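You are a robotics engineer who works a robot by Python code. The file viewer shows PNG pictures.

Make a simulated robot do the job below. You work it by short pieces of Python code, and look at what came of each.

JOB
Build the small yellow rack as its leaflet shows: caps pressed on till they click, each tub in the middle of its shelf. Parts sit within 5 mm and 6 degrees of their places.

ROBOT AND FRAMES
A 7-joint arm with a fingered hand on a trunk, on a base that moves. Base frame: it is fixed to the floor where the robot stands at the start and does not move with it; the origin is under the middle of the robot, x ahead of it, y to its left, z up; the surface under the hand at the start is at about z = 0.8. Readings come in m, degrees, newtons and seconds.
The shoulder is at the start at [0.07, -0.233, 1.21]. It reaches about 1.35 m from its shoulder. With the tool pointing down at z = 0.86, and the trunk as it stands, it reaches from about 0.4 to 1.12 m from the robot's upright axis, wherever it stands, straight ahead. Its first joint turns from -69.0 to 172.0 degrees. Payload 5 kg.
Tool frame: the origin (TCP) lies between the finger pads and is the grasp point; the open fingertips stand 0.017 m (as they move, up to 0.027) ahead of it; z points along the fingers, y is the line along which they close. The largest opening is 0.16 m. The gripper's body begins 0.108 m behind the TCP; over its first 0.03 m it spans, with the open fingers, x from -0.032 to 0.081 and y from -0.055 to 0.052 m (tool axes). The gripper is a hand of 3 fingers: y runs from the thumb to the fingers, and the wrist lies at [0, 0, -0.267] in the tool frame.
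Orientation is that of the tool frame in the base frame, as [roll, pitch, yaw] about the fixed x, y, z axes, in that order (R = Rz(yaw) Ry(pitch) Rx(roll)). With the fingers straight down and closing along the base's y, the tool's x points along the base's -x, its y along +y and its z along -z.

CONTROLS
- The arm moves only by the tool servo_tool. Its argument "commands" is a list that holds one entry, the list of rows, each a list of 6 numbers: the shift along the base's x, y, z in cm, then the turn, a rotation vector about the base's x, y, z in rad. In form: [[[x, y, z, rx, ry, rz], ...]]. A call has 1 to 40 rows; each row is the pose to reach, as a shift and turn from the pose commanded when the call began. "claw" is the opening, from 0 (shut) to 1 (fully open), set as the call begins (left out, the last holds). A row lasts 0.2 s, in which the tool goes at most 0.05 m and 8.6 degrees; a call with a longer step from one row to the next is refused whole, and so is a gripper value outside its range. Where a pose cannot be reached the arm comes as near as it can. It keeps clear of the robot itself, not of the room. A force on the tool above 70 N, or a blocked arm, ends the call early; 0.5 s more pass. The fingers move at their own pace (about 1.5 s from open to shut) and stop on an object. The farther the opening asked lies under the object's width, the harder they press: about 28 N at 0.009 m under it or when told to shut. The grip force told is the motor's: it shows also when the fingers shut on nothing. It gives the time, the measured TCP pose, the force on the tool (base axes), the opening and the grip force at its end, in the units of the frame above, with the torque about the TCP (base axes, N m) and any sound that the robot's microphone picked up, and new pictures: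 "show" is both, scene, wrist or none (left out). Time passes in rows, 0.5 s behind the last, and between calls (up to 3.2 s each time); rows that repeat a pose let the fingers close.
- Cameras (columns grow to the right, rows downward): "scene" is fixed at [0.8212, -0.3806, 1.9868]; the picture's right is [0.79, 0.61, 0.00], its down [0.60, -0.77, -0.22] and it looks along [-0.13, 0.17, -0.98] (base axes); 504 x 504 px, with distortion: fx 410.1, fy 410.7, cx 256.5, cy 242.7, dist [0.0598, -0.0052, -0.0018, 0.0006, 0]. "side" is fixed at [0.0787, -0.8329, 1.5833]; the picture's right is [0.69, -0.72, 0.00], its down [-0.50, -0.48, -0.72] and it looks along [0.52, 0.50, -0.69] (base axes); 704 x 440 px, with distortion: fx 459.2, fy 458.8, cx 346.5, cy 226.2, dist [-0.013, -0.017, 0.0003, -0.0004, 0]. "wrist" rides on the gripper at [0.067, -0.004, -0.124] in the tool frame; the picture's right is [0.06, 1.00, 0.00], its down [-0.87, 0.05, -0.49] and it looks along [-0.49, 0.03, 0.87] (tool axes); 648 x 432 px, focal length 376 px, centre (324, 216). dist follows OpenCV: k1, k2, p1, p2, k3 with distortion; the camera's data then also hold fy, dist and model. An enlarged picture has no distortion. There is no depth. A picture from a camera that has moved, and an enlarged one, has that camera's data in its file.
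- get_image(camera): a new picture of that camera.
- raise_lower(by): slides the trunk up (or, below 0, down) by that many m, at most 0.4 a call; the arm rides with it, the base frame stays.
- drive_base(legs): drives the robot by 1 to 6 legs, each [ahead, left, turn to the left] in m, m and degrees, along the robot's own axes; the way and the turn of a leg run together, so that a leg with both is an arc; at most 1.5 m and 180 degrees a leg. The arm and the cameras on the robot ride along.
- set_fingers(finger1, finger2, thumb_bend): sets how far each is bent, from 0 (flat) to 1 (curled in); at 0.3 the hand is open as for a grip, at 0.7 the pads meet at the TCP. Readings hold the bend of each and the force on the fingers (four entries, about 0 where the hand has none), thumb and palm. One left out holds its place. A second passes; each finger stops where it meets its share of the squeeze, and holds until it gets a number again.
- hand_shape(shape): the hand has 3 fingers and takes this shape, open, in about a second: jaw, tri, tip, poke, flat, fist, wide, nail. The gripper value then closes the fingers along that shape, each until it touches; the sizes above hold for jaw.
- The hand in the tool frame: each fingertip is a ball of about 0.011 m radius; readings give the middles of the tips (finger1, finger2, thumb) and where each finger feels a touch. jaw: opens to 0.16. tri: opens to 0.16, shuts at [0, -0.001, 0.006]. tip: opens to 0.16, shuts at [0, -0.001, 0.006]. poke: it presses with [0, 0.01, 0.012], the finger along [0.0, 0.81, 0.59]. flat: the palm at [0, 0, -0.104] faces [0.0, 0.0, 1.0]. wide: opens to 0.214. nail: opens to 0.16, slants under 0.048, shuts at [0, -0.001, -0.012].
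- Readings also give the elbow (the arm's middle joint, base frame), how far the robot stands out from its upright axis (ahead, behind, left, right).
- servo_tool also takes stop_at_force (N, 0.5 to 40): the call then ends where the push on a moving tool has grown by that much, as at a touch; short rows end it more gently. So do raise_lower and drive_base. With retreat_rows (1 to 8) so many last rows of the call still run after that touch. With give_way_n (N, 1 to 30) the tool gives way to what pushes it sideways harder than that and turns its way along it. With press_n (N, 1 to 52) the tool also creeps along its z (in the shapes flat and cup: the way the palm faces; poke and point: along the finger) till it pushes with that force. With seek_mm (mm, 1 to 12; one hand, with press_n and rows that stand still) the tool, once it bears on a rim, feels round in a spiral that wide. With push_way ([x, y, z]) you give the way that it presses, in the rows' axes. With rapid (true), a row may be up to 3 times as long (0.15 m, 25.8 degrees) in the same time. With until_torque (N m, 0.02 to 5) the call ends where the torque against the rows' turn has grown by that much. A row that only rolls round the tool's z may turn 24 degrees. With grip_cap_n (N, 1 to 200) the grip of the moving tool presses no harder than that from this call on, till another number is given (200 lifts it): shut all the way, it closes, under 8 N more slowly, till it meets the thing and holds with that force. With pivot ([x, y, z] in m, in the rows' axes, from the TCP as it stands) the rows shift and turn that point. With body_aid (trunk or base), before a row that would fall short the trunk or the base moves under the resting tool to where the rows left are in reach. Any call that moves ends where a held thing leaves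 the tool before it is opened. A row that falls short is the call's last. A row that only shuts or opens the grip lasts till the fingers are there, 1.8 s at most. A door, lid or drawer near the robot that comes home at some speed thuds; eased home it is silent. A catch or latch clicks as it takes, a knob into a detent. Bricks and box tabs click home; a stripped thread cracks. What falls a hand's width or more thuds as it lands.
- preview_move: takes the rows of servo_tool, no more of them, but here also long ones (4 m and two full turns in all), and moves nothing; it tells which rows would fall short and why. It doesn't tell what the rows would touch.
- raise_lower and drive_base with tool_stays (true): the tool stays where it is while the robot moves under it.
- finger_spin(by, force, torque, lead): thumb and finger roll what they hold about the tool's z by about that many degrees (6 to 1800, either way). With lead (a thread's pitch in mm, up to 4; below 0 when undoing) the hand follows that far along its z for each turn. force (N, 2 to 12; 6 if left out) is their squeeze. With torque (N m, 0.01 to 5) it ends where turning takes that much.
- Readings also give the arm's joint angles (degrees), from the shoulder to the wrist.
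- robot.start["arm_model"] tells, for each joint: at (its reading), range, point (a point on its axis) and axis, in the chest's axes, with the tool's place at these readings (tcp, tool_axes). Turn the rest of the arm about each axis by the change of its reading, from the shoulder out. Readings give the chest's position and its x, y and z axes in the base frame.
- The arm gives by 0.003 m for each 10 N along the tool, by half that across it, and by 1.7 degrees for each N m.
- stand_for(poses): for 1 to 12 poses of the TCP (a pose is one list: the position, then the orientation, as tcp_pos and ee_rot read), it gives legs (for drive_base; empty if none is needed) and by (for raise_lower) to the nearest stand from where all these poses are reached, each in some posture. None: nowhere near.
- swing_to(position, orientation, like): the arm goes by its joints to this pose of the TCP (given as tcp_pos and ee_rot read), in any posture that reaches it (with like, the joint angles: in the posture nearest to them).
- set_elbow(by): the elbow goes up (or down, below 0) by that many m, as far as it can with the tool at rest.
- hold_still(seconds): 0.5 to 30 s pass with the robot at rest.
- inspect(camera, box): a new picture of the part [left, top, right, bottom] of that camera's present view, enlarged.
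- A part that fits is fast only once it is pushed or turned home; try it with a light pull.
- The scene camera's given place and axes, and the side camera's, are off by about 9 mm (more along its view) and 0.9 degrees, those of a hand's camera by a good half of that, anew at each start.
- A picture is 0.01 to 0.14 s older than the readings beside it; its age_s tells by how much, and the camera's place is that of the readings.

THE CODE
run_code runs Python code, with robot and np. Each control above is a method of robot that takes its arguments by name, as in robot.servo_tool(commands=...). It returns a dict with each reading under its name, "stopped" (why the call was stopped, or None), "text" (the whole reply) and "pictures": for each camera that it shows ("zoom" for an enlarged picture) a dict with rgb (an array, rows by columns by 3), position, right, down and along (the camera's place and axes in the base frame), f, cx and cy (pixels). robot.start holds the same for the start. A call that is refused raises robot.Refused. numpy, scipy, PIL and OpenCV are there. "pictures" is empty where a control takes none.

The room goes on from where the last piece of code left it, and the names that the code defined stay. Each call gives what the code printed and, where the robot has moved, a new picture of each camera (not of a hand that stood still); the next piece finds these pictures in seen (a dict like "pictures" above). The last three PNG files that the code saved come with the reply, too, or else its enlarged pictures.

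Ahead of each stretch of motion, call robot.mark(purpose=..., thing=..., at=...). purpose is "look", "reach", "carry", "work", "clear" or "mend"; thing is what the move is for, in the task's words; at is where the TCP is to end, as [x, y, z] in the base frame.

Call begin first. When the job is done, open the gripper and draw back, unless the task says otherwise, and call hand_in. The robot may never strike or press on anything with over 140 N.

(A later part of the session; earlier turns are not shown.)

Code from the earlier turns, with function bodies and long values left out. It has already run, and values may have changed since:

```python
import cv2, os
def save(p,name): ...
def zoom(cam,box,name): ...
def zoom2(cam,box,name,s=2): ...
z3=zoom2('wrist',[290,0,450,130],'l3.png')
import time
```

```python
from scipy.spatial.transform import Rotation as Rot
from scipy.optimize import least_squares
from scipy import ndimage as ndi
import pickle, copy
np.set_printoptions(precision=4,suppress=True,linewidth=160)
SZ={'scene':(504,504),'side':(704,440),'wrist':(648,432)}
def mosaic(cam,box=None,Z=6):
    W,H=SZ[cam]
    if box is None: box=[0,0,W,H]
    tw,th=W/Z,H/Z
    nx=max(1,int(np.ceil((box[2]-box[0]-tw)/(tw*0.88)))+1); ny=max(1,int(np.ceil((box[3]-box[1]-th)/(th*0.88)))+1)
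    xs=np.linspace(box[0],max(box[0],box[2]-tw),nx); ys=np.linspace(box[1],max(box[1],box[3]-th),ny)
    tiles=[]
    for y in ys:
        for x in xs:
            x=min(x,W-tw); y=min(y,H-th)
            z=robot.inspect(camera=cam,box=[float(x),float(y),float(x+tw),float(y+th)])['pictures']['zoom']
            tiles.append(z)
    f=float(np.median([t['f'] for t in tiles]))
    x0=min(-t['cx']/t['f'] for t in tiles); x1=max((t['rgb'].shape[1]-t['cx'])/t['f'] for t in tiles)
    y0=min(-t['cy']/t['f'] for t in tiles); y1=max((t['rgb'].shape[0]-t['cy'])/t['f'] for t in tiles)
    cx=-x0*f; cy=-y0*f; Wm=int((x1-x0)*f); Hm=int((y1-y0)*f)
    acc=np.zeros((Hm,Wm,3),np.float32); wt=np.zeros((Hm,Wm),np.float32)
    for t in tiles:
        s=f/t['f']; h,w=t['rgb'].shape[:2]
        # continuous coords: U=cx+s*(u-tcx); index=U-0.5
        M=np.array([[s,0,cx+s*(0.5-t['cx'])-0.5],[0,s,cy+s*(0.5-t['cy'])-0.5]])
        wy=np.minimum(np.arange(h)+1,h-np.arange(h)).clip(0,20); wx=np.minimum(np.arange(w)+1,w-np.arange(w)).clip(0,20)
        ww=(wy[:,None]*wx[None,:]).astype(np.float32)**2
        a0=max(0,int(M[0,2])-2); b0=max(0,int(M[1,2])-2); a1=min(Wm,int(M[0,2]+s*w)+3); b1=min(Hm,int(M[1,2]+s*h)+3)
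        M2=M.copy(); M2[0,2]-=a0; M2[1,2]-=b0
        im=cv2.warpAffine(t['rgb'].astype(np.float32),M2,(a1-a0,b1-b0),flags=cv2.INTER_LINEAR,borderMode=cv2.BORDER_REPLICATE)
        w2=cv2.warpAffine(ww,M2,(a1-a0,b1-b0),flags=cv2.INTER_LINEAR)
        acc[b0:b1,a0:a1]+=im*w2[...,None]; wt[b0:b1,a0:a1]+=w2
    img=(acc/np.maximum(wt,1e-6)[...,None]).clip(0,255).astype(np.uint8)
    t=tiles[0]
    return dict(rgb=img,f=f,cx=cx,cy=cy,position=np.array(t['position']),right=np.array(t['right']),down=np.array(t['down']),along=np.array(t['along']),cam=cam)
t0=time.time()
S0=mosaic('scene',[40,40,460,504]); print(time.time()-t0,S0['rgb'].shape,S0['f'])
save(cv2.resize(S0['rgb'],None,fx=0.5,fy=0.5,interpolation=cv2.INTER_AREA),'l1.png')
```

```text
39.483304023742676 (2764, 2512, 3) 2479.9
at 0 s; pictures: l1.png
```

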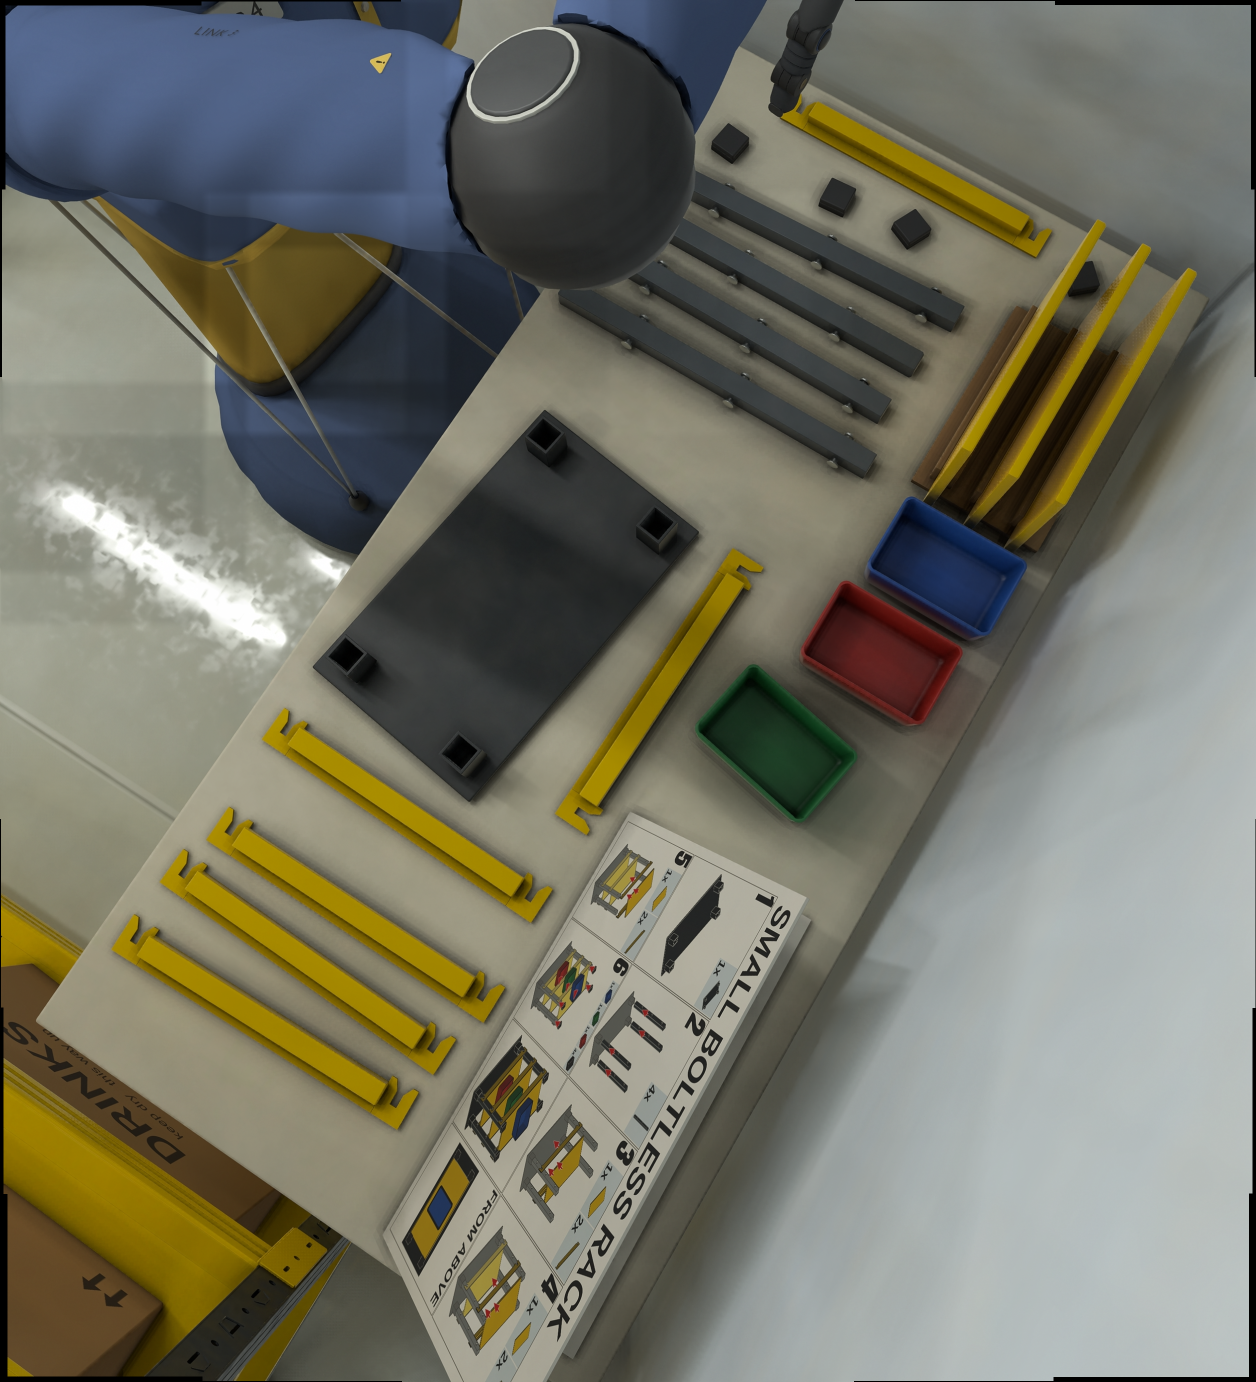

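```python
t0=time.time()
D0=mosaic('side',[70,0,640,440]); print(time.time()-t0,D0['rgb'].shape,D0['f'])
W0=mosaic('wrist',None,Z=4); print(time.time()-t0,W0['rgb'].shape,W0['f'])
save(cv2.resize(D0['rgb'],None,fx=0.4,fy=0.4,interpolation=cv2.INTER_AREA),'l1.png')
save(cv2.resize(W0['rgb'],None,fx=0.5,fy=0.5,interpolation=cv2.INTER_AREA),'l2.png')
pickle.dump((S0,D0,W0),open('m0.pkl','wb'))
```

```text
46.506998777389526 (2660, 3445, 3) 2728.0
66.43824362754822 (1728, 2592, 3) 1505.9
at 0 s; pictures: l1.png, l2.png
```

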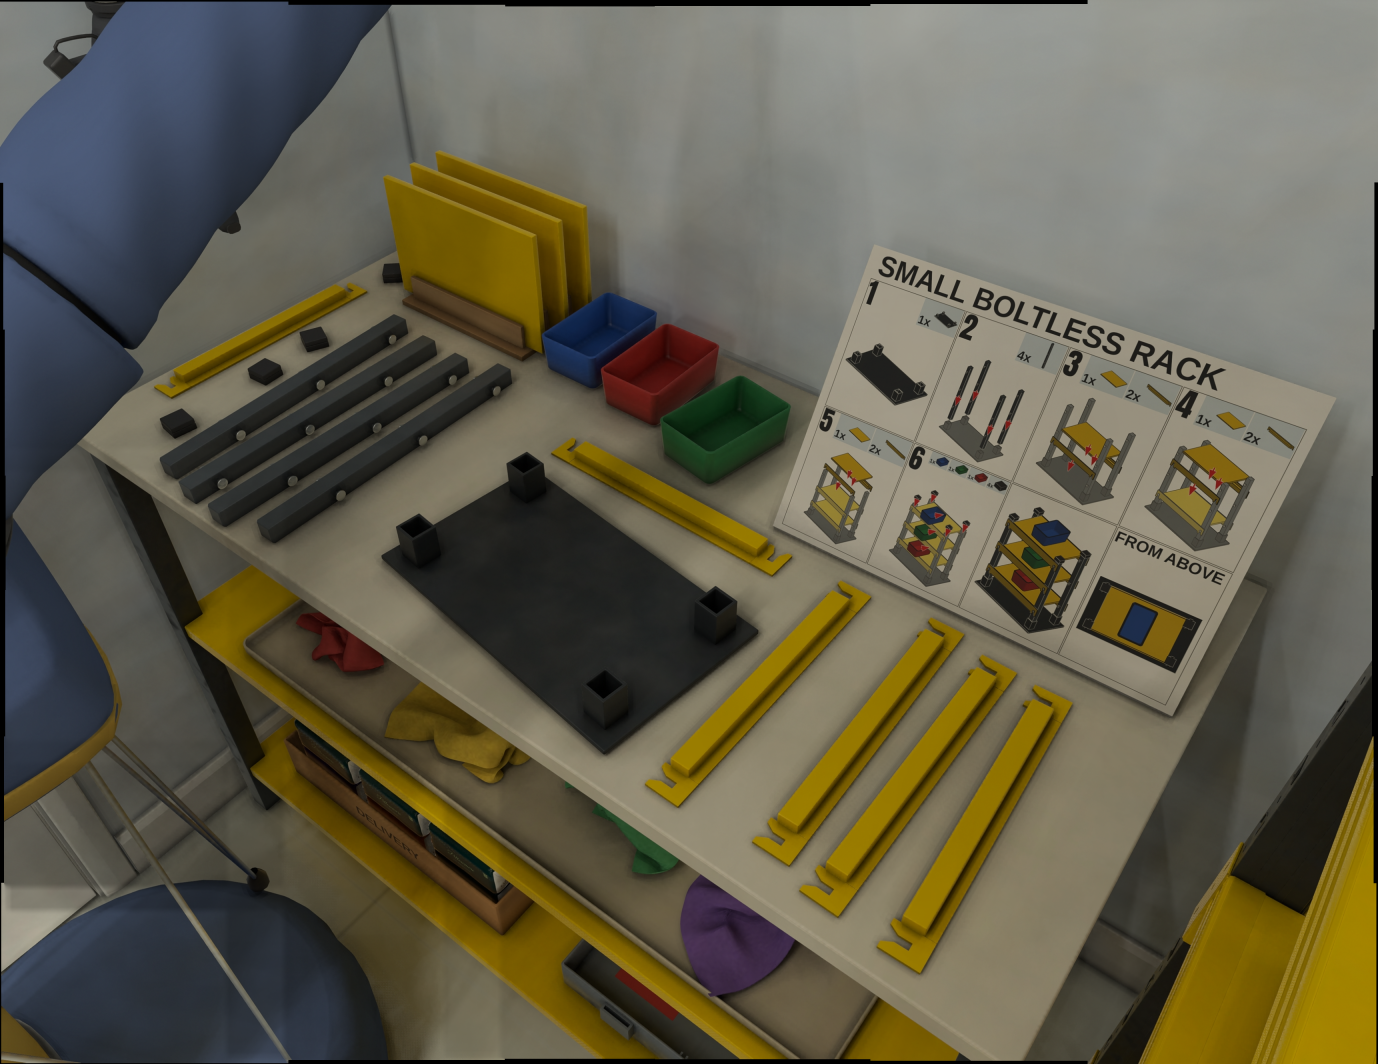

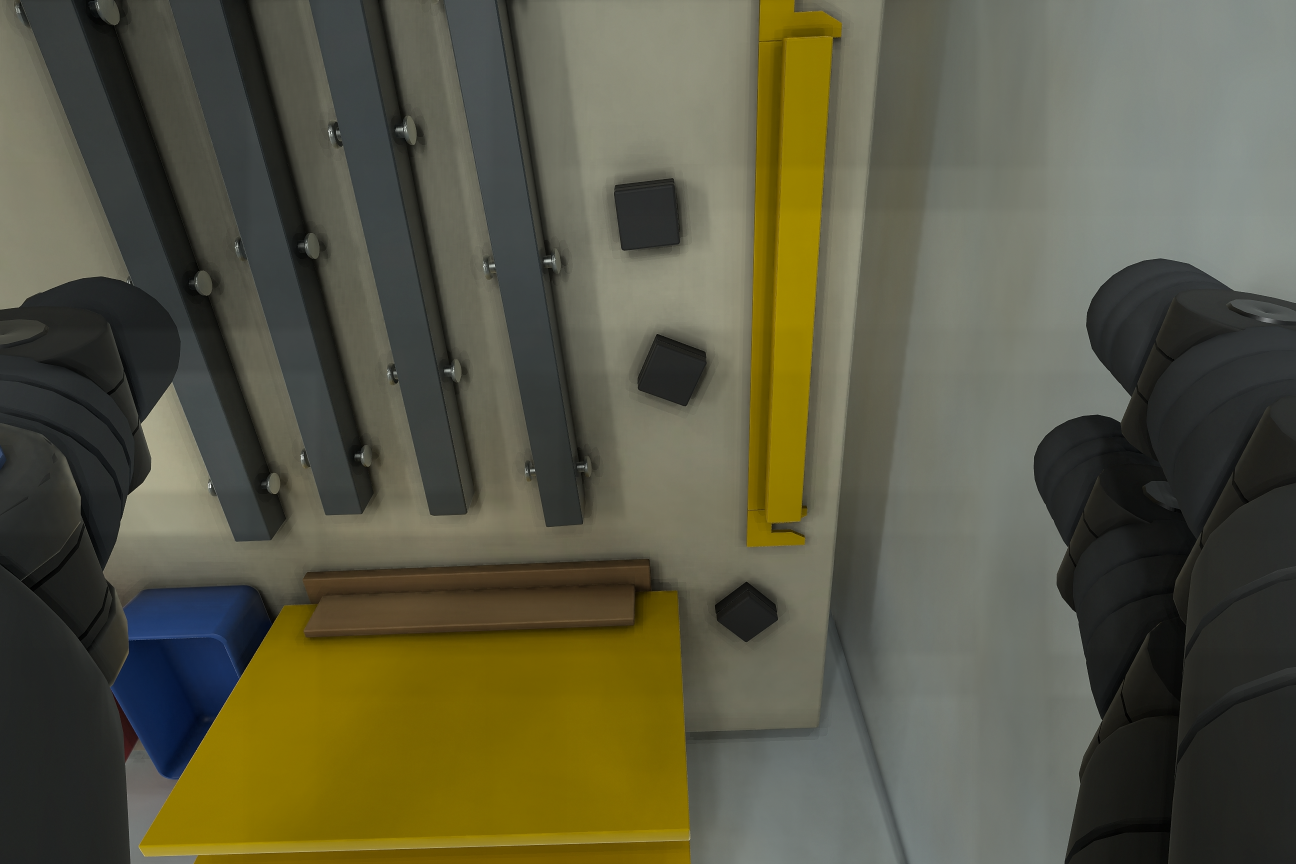

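```python
def Rc(p): 
    R=np.array([p['right'],p['down'],p['along']]).T
    u,_,vt=np.linalg.svd(R); return u@vt
def ray(p,u,v):
    d=Rc(p)@np.array([(u-p['cx'])/p['f'],(v-p['cy'])/p['f'],1.0]); return np.array(p['position']),d/np.linalg.norm(d)
def proj(p,X):
    X=np.atleast_2d(X); q=(X-p['position'])@Rc(p); return np.c_[p['cx']+p['f']*q[:,0]/q[:,2],p['cy']+p['f']*q[:,1]/q[:,2]]
def tri(obs):
    A=np.zeros((3,3)); b=np.zeros(3); rs=[ray(*o) for o in obs]
    for o,d in rs:
        M=np.eye(3)-np.outer(d,d); A+=M; b+=M@o
    X=np.linalg.solve(A,b); return X,[round(float(np.linalg.norm(np.cross(X-o,d)))*1000,1) for o,d in rs]
def onz(p,u,v,z):
    o,d=ray(p,u,v); return o+d*(z-o[2])/d[2]
pts={'bFL':((545,410),(382,556),None),'bFR':((313,666),(606,749),None),'bBR':((470,799),(758,630),None),
'B1n':((263,738),(678,806),None),'B1f':((531,922),(871,594),None),'B2n':((208,837),(790,864),None),'B2f':((486,1022),(964,631),None),
'B3n':((161,879),(838,915),None),'B3f':((436,1073),(1017,670),None),'B4n':((113,947),(920,972),None),'B4f':((399,1130),(1073,701),None),
'B5l':((735,548),(552,453),None),'B5r':((556,814),(773,575),None),'B6f':((1038,257),(367,291),(747,547)),
'P1a':((963,306),(397,315),(583,525)),'P2a':((923,353),(428,336),(467,515)),'P3a':((890,399),(460,353),(363,514)),'P4a':((876,455),(502,364),(271,540)),
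'sh1L':((1098,219),(384,177),(690,835)),'sh1R':((961,446),(532,238),(140,846)),
'leafTL':((805,895),(875,245),None),'leafBL':((632,812),(773,525),None),'leafBR':((383,1232),(1172,715),None),
'tabFL':((740,45),(82,440),None),'tabBL':((1208,299),None,(818,727)),
}
for k,(a,b,c) in pts.items():
    obs=[]
    if a: obs.append((S0,a[0]*2,a[1]*2))
    if b: obs.append((D0,b[0]/0.4,b[1]/0.4))
    if c: obs.append((W0,c[0]*2,c[1]*2))
    print(k,*tri(obs))
```

```text
bFL [ 0.4552 -0.0758  0.8045] [1.5, 1.5]
bFR [ 0.4436 -0.4167  0.812 ] [2.2, 2.2]
bBR [ 0.6418 -0.4214  0.8066] [3.6, 3.6]
B1n [ 0.4488 -0.4978  0.8051] [3.3, 3.3]
B1f [ 0.7568 -0.4723  0.8052] [5.5, 5.5]
B2n [ 0.4702 -0.5985  0.8067] [3.2, 3.2]
B2f [ 0.7795 -0.5653  0.8044] [6.1, 6.1]
B3n [ 0.4616 -0.6529  0.808 ] [3.9, 3.9]
B3f [ 0.7717 -0.6268  0.8045] [5.9, 5.9]
B4n [ 0.4677 -0.724   0.8079] [4.8, 4.8]
B4f [ 0.7759 -0.6829  0.804 ] [7.1, 7.1]
B5l [ 0.6926 -0.0714  0.797 ] [2.5, 2.5]
B5r [ 0.7137 -0.3822  0.8006] [4.5, 4.5]
B6f [0.753  0.3761 0.7921] [3.6, 4.7, 6.6]
P1a [0.7254 0.2683 0.8139] [2.6, 4.1, 6.3]
P2a [0.722  0.1989 0.8152] [3.9, 3.8, 7.1]
P3a [0.724  0.1371 0.8173] [4.1, 4.0, 7.4]
P4a [0.7456 0.0799 0.8183] [5.3, 2.5, 7.3]
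sh1L [0.787  0.3317 0.9641] [1.1, 1.3, 0.8]
sh1R [0.8082 0.0721 0.9684] [5.2, 2.6, 4.4]
leafTL [ 0.9173 -0.3172  1.0608] [3.0, 3.0]
leafBL [ 0.7693 -0.3366  0.8027] [4.9, 4.9]
leafBR [ 0.8192 -0.7546  0.8074] [6.9, 6.9]
tabFL [0.3452 0.4089 0.7556] [3.2, 3.2]
tabBL [0.9248 0.4521 0.7827] [0.8, 0.8]
at 0 s; pictures: none, as the robot has not moved
```

```python
def adj(p,c):
    # c: 3 shift (m), 3 rotation (rad), in camera axes
    R=Rc(p); R2=R@Rot.from_rotvec(c[3:]).as_matrix()
    q=dict(p); q['position']=np.array(p['position'])+R@c[:3]; q['right'],q['down'],q['along']=R2.T; return q
names=[k for k in pts if k not in('tabFL',)]
flat=[k for k in names if k[0]=='B']
def res(x):
    cs=[adj(S0,x[0:6]),adj(D0,x[6:12]),adj(W0,x[12:18])]; zt=x[18]; r=[]
    for i,k in enumerate(names):
        X=x[19+3*i:22+3*i]
        for c,o,s in zip(cs,pts[k],(2,2.5,2)):
            if o: r+=list((proj(c,X)[0]-np.array(o)*s)/3)
        if k in flat: r.append((X[2]-zt-0.002)/0.0007)
    r+=list(x[0:3]/0.007)+list(x[3:6]/0.01)+list(x[6:9]/0.007)+list(x[9:12]/0.01)+list(x[12:15]/0.003)+list(x[15:18]/0.005)
    return np.array(r)
x0=np.r_[np.zeros(18),0.8,np.concatenate([tri([(c,o[0]*s,o[1]*s) for c,o,s in zip((S0,D0,W0),pts[k],(2,2.5,2)) if o])[0] for k in names])]
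sol=least_squares(res,x0,loss='soft_l1'); x=sol.x
print(x[:19]); 
for i,k in enumerate(names): print(k,x[19+3*i:22+3*i])
cS,cD,cW=x[0:6],x[6:12],x[12:18]
def crop(p,c,w,h,s=2,gain=1.0,gamma=1.0):
    u,v=c; x0=int(u-w/2); y0=int(v-h/2)
    im=cv2.warpAffine(p['rgb'],np.array([[s,0,s*(0.5-x0)-0.5],[0,s,s*(0.5-y0)-0.5]],float),(int(w*s),int(h*s)),flags=cv2.INTER_CUBIC)
    im=(255*(im/255.*gain).clip(0,1)**gamma).astype(np.uint8)
    q=dict(p); q['rgb']=im; q['f']=p['f']*s; q['cx']=(p['cx']-x0)*s; q['cy']=(p['cy']-y0)*s; return q
a=crop(D0,(2250,2370),220,220,3,gamma=0.7)['rgb']; b=crop(D0,(2620,1770),220,220,3,gamma=0.7)['rgb']
c=crop(D0,(1900,1400),220,220,3,gamma=0.7)['rgb']; d=crop(D0,(440,950),220,220,3,gamma=0.7)['rgb']
save(np.vstack([np.hstack([a,b]),np.hstack([c,d])]),'l1.png')
a=crop(D0,(1510,1740),220,220,3,gamma=0.5)['rgb']; b=crop(D0,(1320,1190),220,220,3,gamma=0.5)['rgb']
c=crop(D0,(450,1090),220,220,3,gamma=0.5)['rgb']; d=crop(D0,(740,1290),220,220,3,gamma=0.5)['rgb']
save(np.vstack([np.hstack([a,b]),np.hstack([c,d])]),'l2.png')
save(crop(D0,(1350,750),900,800,1.5,gamma=0.6),'l3.png')
```

```text
[-0.0023 -0.0016  0.0052  0.0104 -0.0073 -0.0065 -0.0026 -0.0025 -0.0212 -0.0036 -0.0048 -0.002  -0.0001  0.001   0.0011 -0.0001 -0.001  -0.0011  0.8066]
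bFL [ 0.4393 -0.0749  0.8124]
bFR [ 0.4308 -0.4153  0.8159]
bBR [ 0.6292 -0.4194  0.8121]
B1n [ 0.4363 -0.4965  0.8085]
B1f [ 0.7449 -0.4694  0.8088]
B2n [ 0.4589 -0.5979  0.8085]
B2f [ 0.7679 -0.5625  0.8087]
B3n [ 0.4507 -0.6525  0.8086]
B3f [ 0.7606 -0.6243  0.8086]
B4n [ 0.4571 -0.7241  0.8085]
B4f [ 0.7648 -0.6804  0.8085]
B5l [ 0.676  -0.0716  0.8084]
B5r [ 0.7001 -0.3802  0.8084]
B6f [0.7336 0.3698 0.8087]
P1a [0.7085 0.2671 0.828 ]
P2a [0.7062 0.1999 0.8274]
P3a [0.7089 0.1399 0.8279]
P4a [0.7317 0.0832 0.8276]
sh1L [0.768  0.3282 0.9765]
sh1R [0.7944 0.0762 0.9755]
leafTL [ 0.9036 -0.3154  1.0707]
leafBL [ 0.7552 -0.3343  0.8102]
leafBR [ 0.8088 -0.7521  0.8109]
tabBL [0.8999 0.4431 0.8042]
at 0 s; pictures: l1.png, l2.png, l3.png
```

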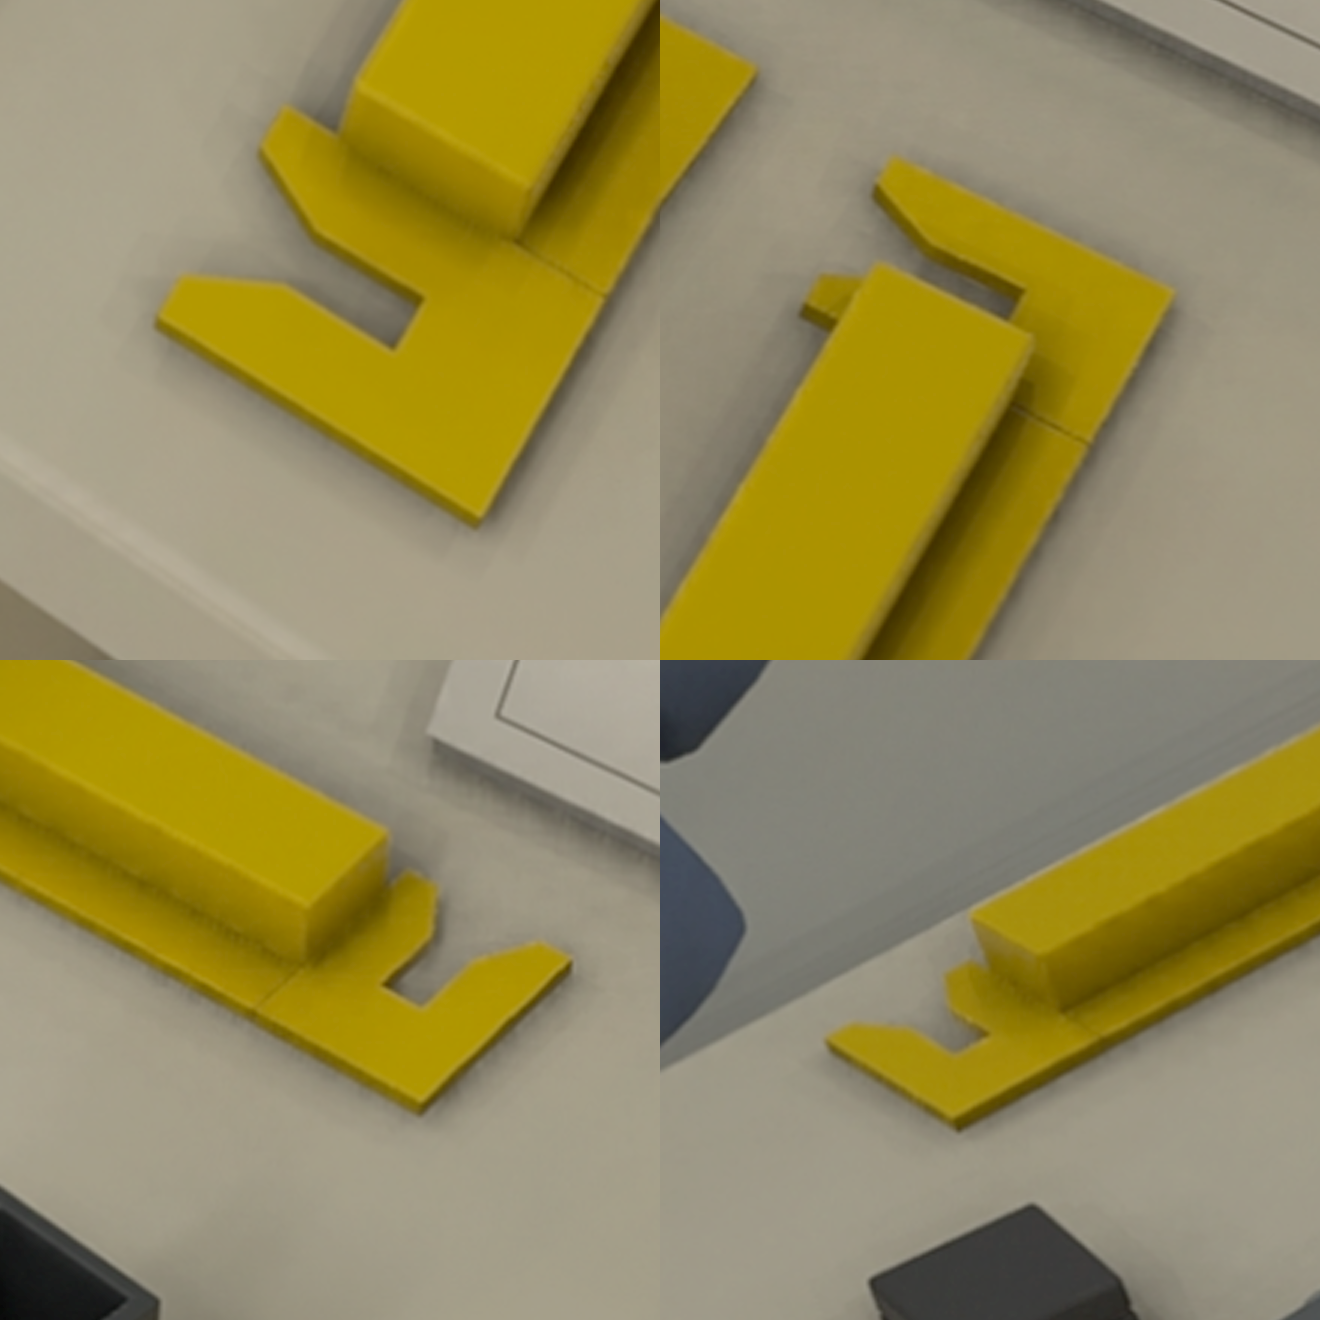

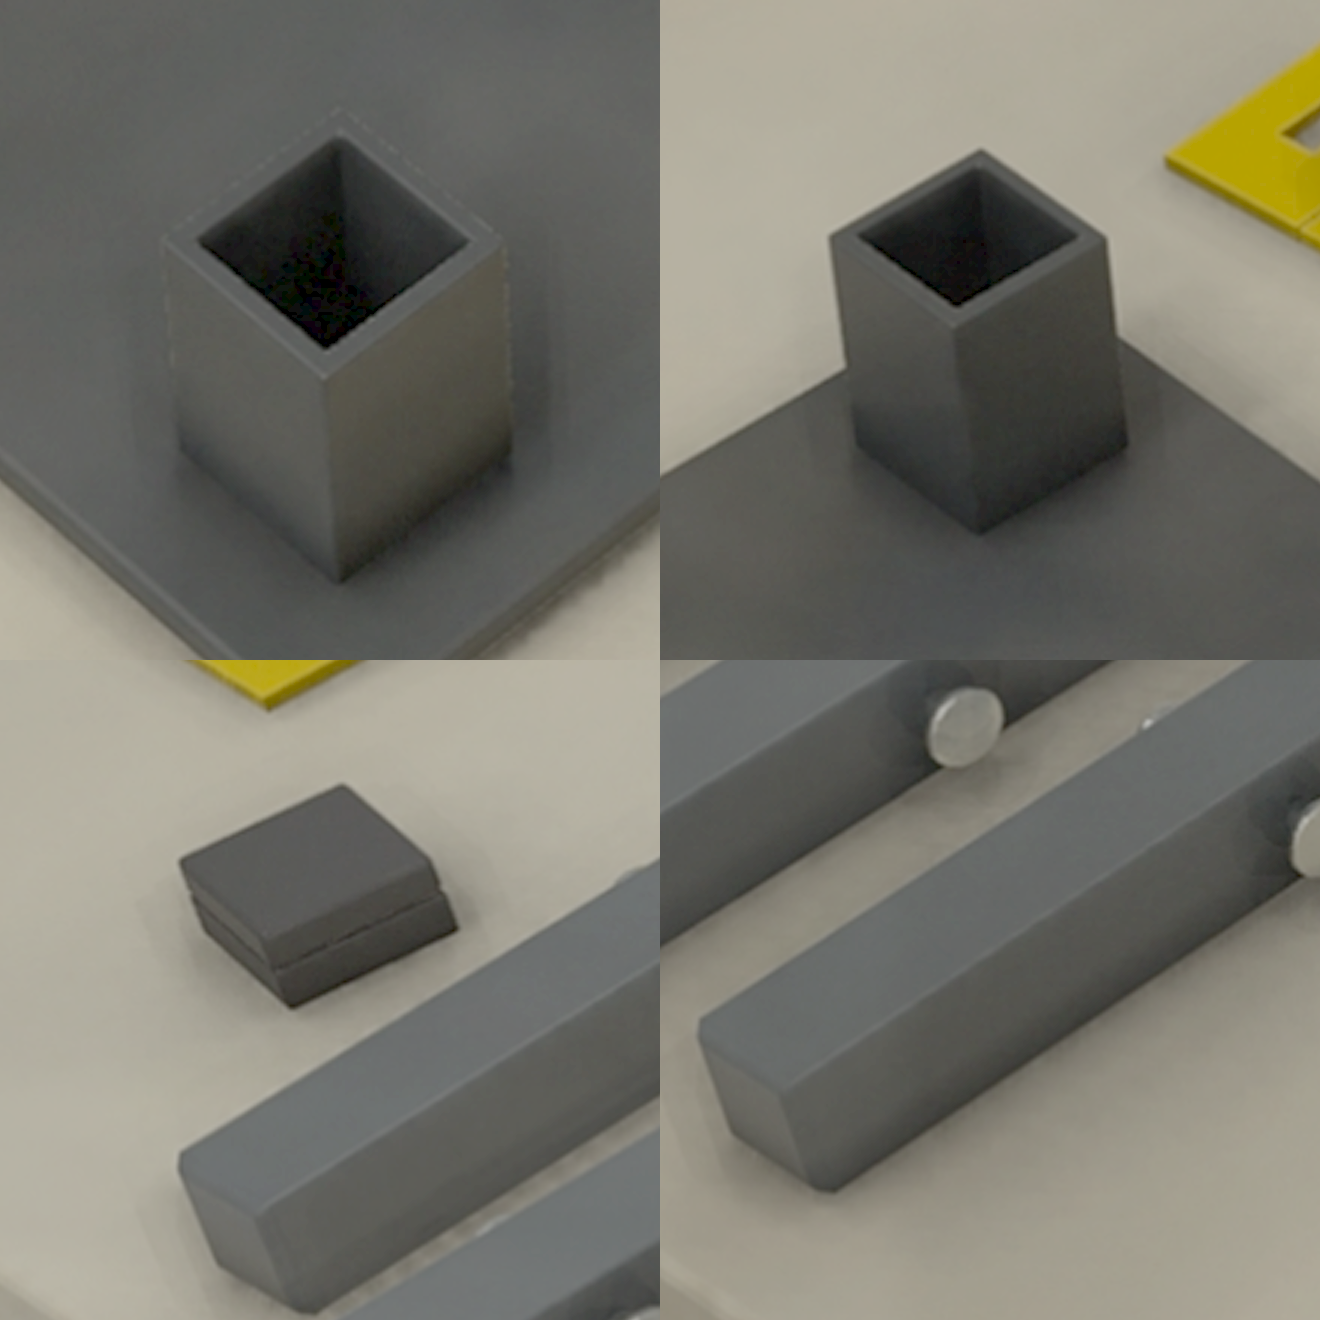

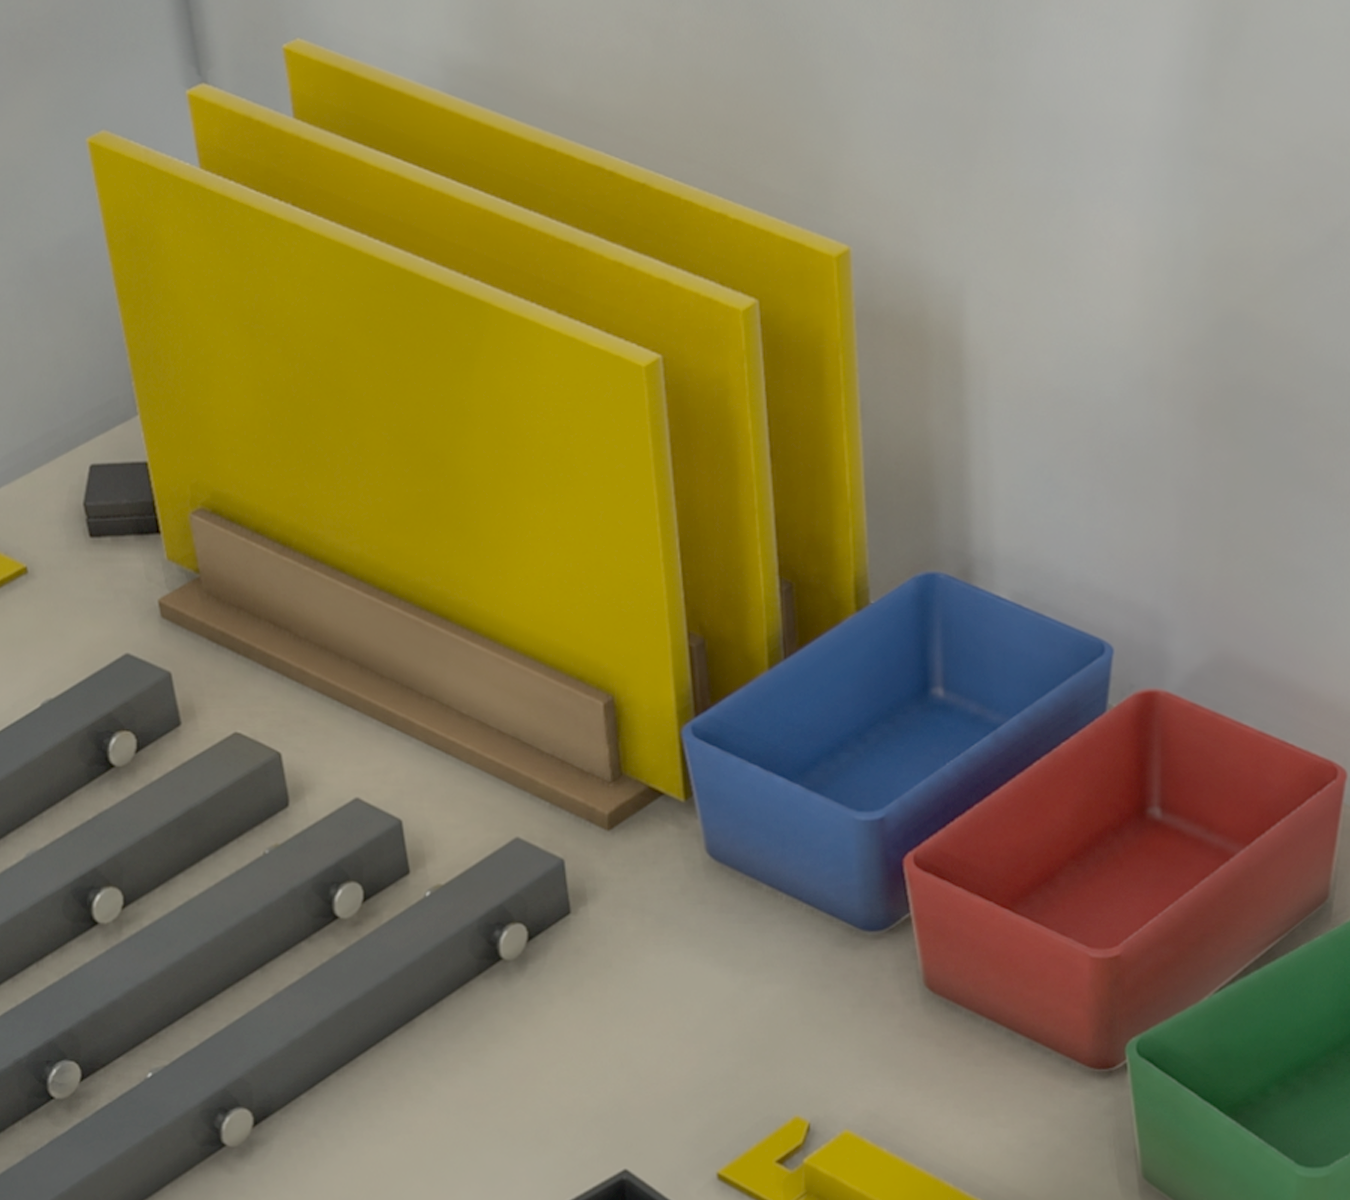

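```python
src='''
import numpy as np, cv2
from scipy.spatial.transform import Rotation as Rot
from scipy.optimize import least_squares
from scipy import ndimage as ndi
def T_(R=None,p=None):
    T=np.eye(4)
    if R is not None: T[:3,:3]=R
    if p is not None: T[:3,3]=p
    return T
def Rx(d): return Rot.from_euler('x',d,degrees=True).as_matrix()
def Ry(d): return Rot.from_euler('y',d,degrees=True).as_matrix()
def Rz(d): return Rot.from_euler('z',d,degrees=True).as_matrix()
def ap(T,X): return np.asarray(X)@T[:3,:3].T+T[:3,3]
inv=np.linalg.inv
class M:
    # mesh: V, edges (i,j), triangles
    def __init__(s): s.V=[]; s.E=[]; s.F=[]
    def loft(s,A,B,side=True,a=True,b=True,cap=True,skip=()):
        n=len(A); o=len(s.V); s.V+=[tuple(v) for v in A]+[tuple(v) for v in B]
        for i in range(n):
            j=(i+1)%n
            if a and i not in skip: s.E.append((o+i,o+j))
            if b and i not in skip: s.E.append((o+n+i,o+n+j))
            if side: s.E.append((o+i,o+n+i))
            s.F+=[(o+i,o+j,o+n+j),(o+i,o+n+j,o+n+i)]
        if cap:
            for i in range(1,n-1): s.F+=[(o,o+i,o+i+1),(o+n,o+n+i,o+n+i+1)]
    def box(s,x0,x1,y0,y1,z0,z1,**k):
        P=[(x0,y0),(x1,y0),(x1,y1),(x0,y1)]
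        s.loft([(x,y,z0) for x,y in P],[(x,y,z1) for x,y in P],**k)
    def done(s): s.V=np.array(s.V,float); s.E=np.array(s.E); s.F=np.array(s.F); return s
def m_beam(P):
    # X along, Y inward, Z up; origin: outer face, top edge, middle
    m=M(); L=P['bL']/2; l=P['bl']/2; t=P['bt']; H=P['bH']; S=P['bS']; sw=P['bsw']/2; mw=P['bmw']/2; ws=P['bws']; wc=P['bwc']; Hp=P['bw1']
    h=[(L,0),(L,-H),(S+mw,-H),(S+sw,-wc),(S+sw,-ws),(S-sw,-ws),(S-sw,-wc),(S-mw,-H),(l,-H),(l,-Hp)]
    poly=h+[(-x,z) for x,z in h[::-1]]
    m.loft([(x,0,z) for x,z in poly],[(x,t,z) for x,z in poly],side=False,cap=False)
    nz=dict(side=False,a=False,b=False)
    m.box(-L,L,0,t,-ws,0,**nz); m.box(-l,l,0,t,-Hp,-ws,**nz)
    for g in(1,-1):
        for q in([(L,-ws),(L,-H),(S+mw,-H),(S+sw,-wc),(S+sw,-ws)],[(l,-ws),(l,-H),(S-mw,-H),(S-sw,-wc),(S-sw,-ws)]):
            m.loft([(g*x,0,z) for x,z in q],[(g*x,t,z) for x,z in q],**nz)
    q=[(-l,-P['bw1']),(l,-P['bw1']),(l,-P['bw0']),(-l,-P['bw0'])]
    m.loft([(x,t,z) for x,z in q],[(x,P['bD'],z) for x,z in q],a=False)
    return m.done()
def m_post(P):
    # Z from foot to top, X the studs' axis
    m=M(); a=P['pa']/2; c=P['pc']; sq=[(-1,-1),(1,-1),(1,1),(-1,1)]
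    m.loft([(x*a,y*a,c) for x,y in sq],[(x*a,y*a,P['pL']) for x,y in sq],a=False)
    m.loft([(x*(a-P['pc2']),y*(a-P['pc2']),0) for x,y in sq],[(x*a,y*a,c) for x,y in sq],b=False,side=False)
    an=np.arange(12)*np.pi/6; k=1.017
    for i in range(3):
        z=P['pz1']+i*P['pdz']
        for g in(1,-1):
            r=P['prh']*k
            m.loft([(g*(a+P['ph0']),r*np.cos(t),z+r*np.sin(t)) for t in an],[(g*(a+P['ph1']),r*np.cos(t),z+r*np.sin(t)) for t in an],side=False)
    return m.done()
def m_base(P):
    m=M(); m.box(-P['aW']/2,P['aW']/2,-P['aL']/2,P['aL']/2,0,P['at']); sq=[(-1,-1),(1,-1),(1,1),(-1,1)]
    for gx,gy in sq:
        x=gx*P['asx']; y=gy*P['asy']; o=P['aso']/2; i=P['asi']/2
        m.box(x-o,x+o,y-o,y+o,P['at'],P['ah'],cap=False)
        m.box(x-i,x+i,y-i,y+i,P['at'],P['ah'],cap=False,a=False,side=False)
    return m.done()
def m_shelf(P):
    m=M(); m.box(-P['sW']/2,P['sW']/2,-P['sL']/2,P['sL']/2,0,P['st']); return m.done()
def m_cap(P):
    m=M(); a=P['ca']/2; m.box(-a,a,-a,a,0,P['ch']); return m.done()
def rrect(L,W,r,z):
    o=[]
    for (gx,gy),a0 in zip([(1,1),(-1,1),(-1,-1),(1,-1)],(0,90,180,270)):
        for a in (0,30,60,90):
            t=np.radians(a0+a); o.append((gx*(L/2-r)+r*np.cos(t),gy*(W/2-r)+r*np.sin(t),z))
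    return o
def m_tub(P):
    m=M(); m.loft(rrect(P['tLb'],P['tWb'],P['tr'],0),rrect(P['tL'],P['tW'],P['tr'],P['tH']),side=False,cap=False)
    w=2*P['tw']
    m.loft(rrect(P['tLb']-w,P['tWb']-w,P['tr']-w/2,.003),rrect(P['tL']-w,P['tW']-w,P['tr']-w/2,P['tH']),side=False,cap=False,a=False)
    q=rrect(P['tLb'],P['tWb'],P['tr'],0); m.loft(q,[(x,y,.003) for x,y,z in q],side=False,a=False,b=False)
    return m.done()
MK=dict(beam=m_beam,post=m_post,base=m_base,shelf=m_shelf,cap=m_cap,tub=m_tub)
def Rc(p):
    R=np.array([p['right'],p['down'],p['along']]).T
    u,_,vt=np.linalg.svd(R); return u@vt
def proj(p,X):
    X=np.atleast_2d(X); q=(X-p['position'])@Rc(p); z=np.maximum(q[:,2],1e-3); return np.c_[p['cx']+p['f']*q[:,0]/z,p['cy']+p['f']*q[:,1]/z]
def occl(o,X,TR,eps=0.0012,balls=()):
    d=X-o; n=np.linalg.norm(d,axis=1); d=d/n[:,None]; hid=np.zeros(len(X),bool)
    if len(TR):
        e1=TR[:,1]-TR[:,0]; e2=TR[:,2]-TR[:,0]; s=o-TR[:,0]; q=np.cross(s,e1); N=np.cross(e2,e1); U=np.cross(e2,s); tq=(e2*q).sum(1)
        for k in range(0,len(X),1000):
            D=d[k:k+1000]; det=D@N.T; det[np.abs(det)<1e-15]=1e-15
            u=D@U.T/det; v=D@q.T/det; t=tq/det
            hid[k:k+1000]=((u>0)&(v>0)&(u+v<1)&(t>0.01)&(t<n[k:k+1000,None]-0.0002)).any(1)
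    for c,r in balls:
        t=d@(c-o); dd=np.linalg.norm((c-o)[None]-d*t[:,None],axis=1); hid|=(dd<r)&(t<n+0.3*r)&(t>0)
    return hid
def samples(m,step):
    I=[];J=[];T=[]
    for i,j in m.E:
        L=np.linalg.norm(m.V[i]-m.V[j])
        if L<0.0022: continue
        st=step if L<0.06 else step*2.5
        n=max(1,int((L-0.003)/st)); mg=min(0.0015/L,0.3)
        for t in mg+(1-2*mg)*(np.arange(n)+.5)/n: I.append(i);J.append(j);T.append(t)
    return np.array(I),np.array(J),np.array(T)
def measure(p,A,B,t,R,thr=2.5):
    X=A+(B-A)*t[:,None]; u=proj(p,X); tn=proj(p,X+(B-A)*0.01)-u; tn/=np.linalg.norm(tn,axis=1)[:,None]+1e-12; nr=np.c_[-tn[:,1],tn[:,0]]
    H,W=p['rgb'].shape[:2]; ok=(u[:,0]>R+4)&(u[:,0]<W-R-4)&(u[:,1]>R+4)&(u[:,1]<H-R-4)
    ss=np.arange(-R-2,R+2.01,0.5); prof=0
    if 'lin' not in p: p['lin']=p['rgb'].astype(np.float32)
    for k in(-2,-1,0,1,2):
        q=(u[:,None,:]+nr[:,None,:]*ss[None,:,None]+tn[:,None,:]*k-0.5).astype(np.float32)
        prof=prof+cv2.remap(p['lin'],q[...,0],q[...,1],cv2.INTER_LINEAR)/5
    g=np.linalg.norm(ndi.gaussian_filter1d(prof,1.4,axis=1,order=1),axis=2)*2
    pk=np.zeros_like(g,bool); pk[:,4:-4]=(g[:,4:-4]>=g[:,3:-5])&(g[:,4:-4]>g[:,5:-3])
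    sc=np.where(pk,g**0.6*np.exp(-0.5*(ss/(0.6*R))**2),0); k=sc.argmax(1).clip(1,len(ss)-2); r=np.arange(len(k))
    a,b,c=g[r,k-1],g[r,k],g[r,k+1]; off=ss[k]+0.5*(0.5*(a-c)/np.minimum(a-2*b+c,-1e-6)).clip(-1,1)
    ok&=(sc.max(1)>0)&(b>thr)&(prof.sum(2).min(1)>0)
    return ok,u+nr*off[:,None],nr,np.minimum(1,b/12)
'''
open('vis.py','w').write(src); exec(src)
P=dict(bL=.310,bl=.254,bt=.0025,bH=.035,bS=.140,bsw=.0075,bmw=.017,bws=.014,bwc=.026,bw0=.011,bw1=.030,bD=.017,
 pa=.021,pc=.002,pc2=.002,pL=.32,pz1=.085,pdz=.105,prh=.0063,ph0=.005,ph1=.0075,
 aW=.2,aL=.34,at=.006,asx=.068,asy=.14,aso=.029,asi=.023,ah=.04,
 sW=.155,sL=.254,st=.008,ca=.026,ch=.014,tL=.125,tW=.085,tLb=.118,tWb=.078,tH=.048,tr=.008,tw=.0025,zt=.8066)
S=adj(S0,cS); D=adj(D0,cD); Wv=adj(W0,cW)
zt=P['zt']
def s_(u,v,z): return onz(S,u*2,v*2,z)
def d_(u,v,z): return onz(D,u/.4,v/.4,z)
O={}
Xs={k:x[19+3*i:22+3*i] for i,k in enumerate(names)}
Xs['B6n']=d_(171,397,zt+.002)
def beam_from(a,b,wdir):
    ex=(b-a); ex[2]=0; ex/=np.linalg.norm(ex); ey=np.array([0,0,1.]); ez=np.cross(ex,ey)
    if ez@wdir<0: ex=-ex; ez=-ez
    c=(a+b)/2; c[2]=zt; return T_(np.c_[ex,ey,ez],c)
for k in '1234': O['B'+k]=['beam',beam_from(Xs['B%sn'%k],Xs['B%sf'%k],np.array([0,-1,0]))]
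O['B5']=['beam',beam_from(Xs['B5l'],Xs['B5r'],np.array([-1,0,0]))]
O['B6']=['beam',beam_from(Xs['B6n'],Xs['B6f'],np.array([0,-1,0]))]
print([ (k,O[k][1][:3,3]) for k in O])
for nm,ps in dict(P1=[(160,460),(397,315),(406,322)],P2=[(179,482),(428,336),(436,343)],P3=[(209,505),(460,353),(468,360)],P4=[(257,521),(502,364),(511,371)]).items():
    print(nm,[d_(*q,zt+.021) for q in ps])
for nm,ps in dict(blue=[(912,496),(1028,565),(983,639),(866,570)],red=[(845,579),(964,650),(921,725),(800,655)],green=[(752,663),(856,753),(801,822),(695,730)]).items():
    q=np.array([s_(*q,zt+.048) for q in ps]); print(nm,q.mean(0),q)
for q in [(730,141),(838,195),(911,227)]: print(s_(*q,zt+.014))
print(onz(Wv,747*2,617*2,zt+.014))
print([s_(*q,zt+.04) for q in [(545,434),(656,526),(460,751),(346,655)]])
print([d_(*q,0.9765) for q in [(384,177),(532,238),(410,165),(558,222),(436,153),(583,208)]])
```

```text
[('B1', array([ 0.5906, -0.483 ,  0.8066])), ('B2', array([ 0.6134, -0.5802,  0.8066])), ('B3', array([ 0.6056, -0.6384,  0.8066])), ('B4', array([ 0.611 , -0.7022,  0.8066])), ('B5', array([ 0.688 , -0.2259,  0.8066])), ('B6', array([0.58  , 0.356 , 0.8066]))]
P1 [array([0.3515, 0.2142, 0.8276]), array([0.7099, 0.2666, 0.8276]), array([0.708 , 0.2445, 0.8276])]
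P2 [array([0.3474, 0.1645, 0.8276]), array([0.7078, 0.1978, 0.8276]), array([0.7051, 0.1778, 0.8276])]
P3 [array([0.3508, 0.107 , 0.8276]), array([0.7121, 0.1384, 0.8276]), array([0.7093, 0.1192, 0.8276])]
P4 [array([0.3726, 0.048 , 0.8276]), array([0.7328, 0.0822, 0.8276]), array([0.7308, 0.0629, 0.8276])]
blue [0.8504 0.024  0.8546] [[ 0.7841  0.0608  0.8546]
 [ 0.9091  0.0723  0.8546]
 [ 0.9162 -0.0121  0.8546]
 [ 0.7922 -0.0252  0.8546]]
red [ 0.8497 -0.0793  0.8546] [[ 0.7818 -0.0443  0.8546]
 [ 0.9083 -0.0315  0.8546]
 [ 0.9172 -0.1129  0.8546]
 [ 0.7917 -0.1286  0.8546]]
green [ 0.8219 -0.2064  0.8546] [[ 0.7613 -0.1619  0.8546]
 [ 0.8855 -0.17    0.8546]
 [ 0.883  -0.2505  0.8546]
 [ 0.7577 -0.2434  0.8546]]
[0.4056 0.2763 0.8206]
[0.5325 0.2949 0.8206]
[0.6137 0.3115 0.8206]
[0.7803 0.3735 0.8206]
[array([ 0.4665, -0.1036,  0.8466]), array([ 0.6089, -0.1106,  0.8466]), array([ 0.5995, -0.3903,  0.8466]), array([ 0.4581, -0.3874,  0.8466])]
[array([0.7663, 0.3279, 0.9765]), array([0.7922, 0.0746, 0.9765]), array([0.8095, 0.3318, 0.9765]), array([0.8388, 0.0813, 0.9765]), array([0.8543, 0.3359, 0.9765]), array([0.8831, 0.0855, 0.9765])]
at 0 s; pictures: none, as the robot has not moved
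```

```python
P.update(pL=.362,pz1=.095,pdz=.12,asx=.071,sW=.162,tL=.122,tW=.08,tLb=.118,tWb=.076)
def post_from(foot,top):
    foot=np.r_[foot,zt+P['pa']/2]; top=np.r_[top,zt+P['pa']/2]; ez=(top-foot)/np.linalg.norm(top-foot); ey=np.array([0,0,1.]); ex=np.cross(ey,ez)
    return T_(np.c_[ex,ey,ez],(foot+top)/2-ez*P['pL']/2)
O['P1']=['post',post_from([.3515,.204],[.709,.2555])]
O['P2']=['post',post_from([.7065,.188],[.3474,.154])]
O['P3']=['post',post_from([.3508,.0965],[.7107,.129])]
O['P4']=['post',post_from([.3726,.0375],[.7318,.0725])]
O['base']=['base',T_(Rz(-2.0),[.5333,-.248,zt])]
for k,(c,a) in dict(blue=([.8504,.024],5.7),red=([.8497,-.0793],6.4),green=([.8219,-.2064],-3.4)).items(): O[k]=['tub',T_(Rz(a),c+[zt])]
for k,(c,a) in dict(C1=([.4056,.2763],0),C2=([.5325,.2949],8),C3=([.6137,.3115],-18),C4=([.7803,.3735],42)).items(): O[k]=['cap',T_(Rz(a),c+[zt])]
for k,c in dict(S1=[.7795,.2013],S2=[.824,.2065],S3=[.8687,.2107]).items():
    O[k]=['shelf',T_(Rz(6.3)@Ry(90),c+[0.9765-P['sW']/2])]
def draw(p,objs=None,col=(255,0,255),hide=True,OO=None,th=1):
    OO=OO or O; im=p['rgb'].copy(); ms={k:MK[k](P) for k in MK}
    TR=np.concatenate([ap(T,ms[t].V)[ms[t].F] for t,T in OO.values()])
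    for k in (objs or OO):
        t,T=OO[k]; m=ms[t]; V=ap(T,m.V)
        X=np.concatenate([np.linspace(V[i],V[j],max(2,int(np.linalg.norm(V[i]-V[j])/0.002))) for i,j in m.E])
        u=proj(p,X); ins=(u[:,0]>0)&(u[:,1]>0)&(u[:,0]<im.shape[1])&(u[:,1]<im.shape[0]); X=X[ins]; u=u[ins]
        if not len(X): continue
        if hide: u=u[~occl(p['position'],X,TR)]
        for a,b in u: cv2.circle(im,(int((a-.5)*16),int((b-.5)*16)),int(16*th),col,-1,cv2.LINE_AA,4)
    return im
save(draw(crop(S,(1700,750),1500,1300,1,gamma=.7)),'l1.png')
save(draw(crop(S,(900,1550),1500,1500,1,gamma=.7)),'l2.png')
save(draw(crop(Wv,(1000,864),1900,1728,.75,gamma=.7)),'l3.png')
```

```text
at 0 s; pictures: l1.png, l2.png, l3.png
```

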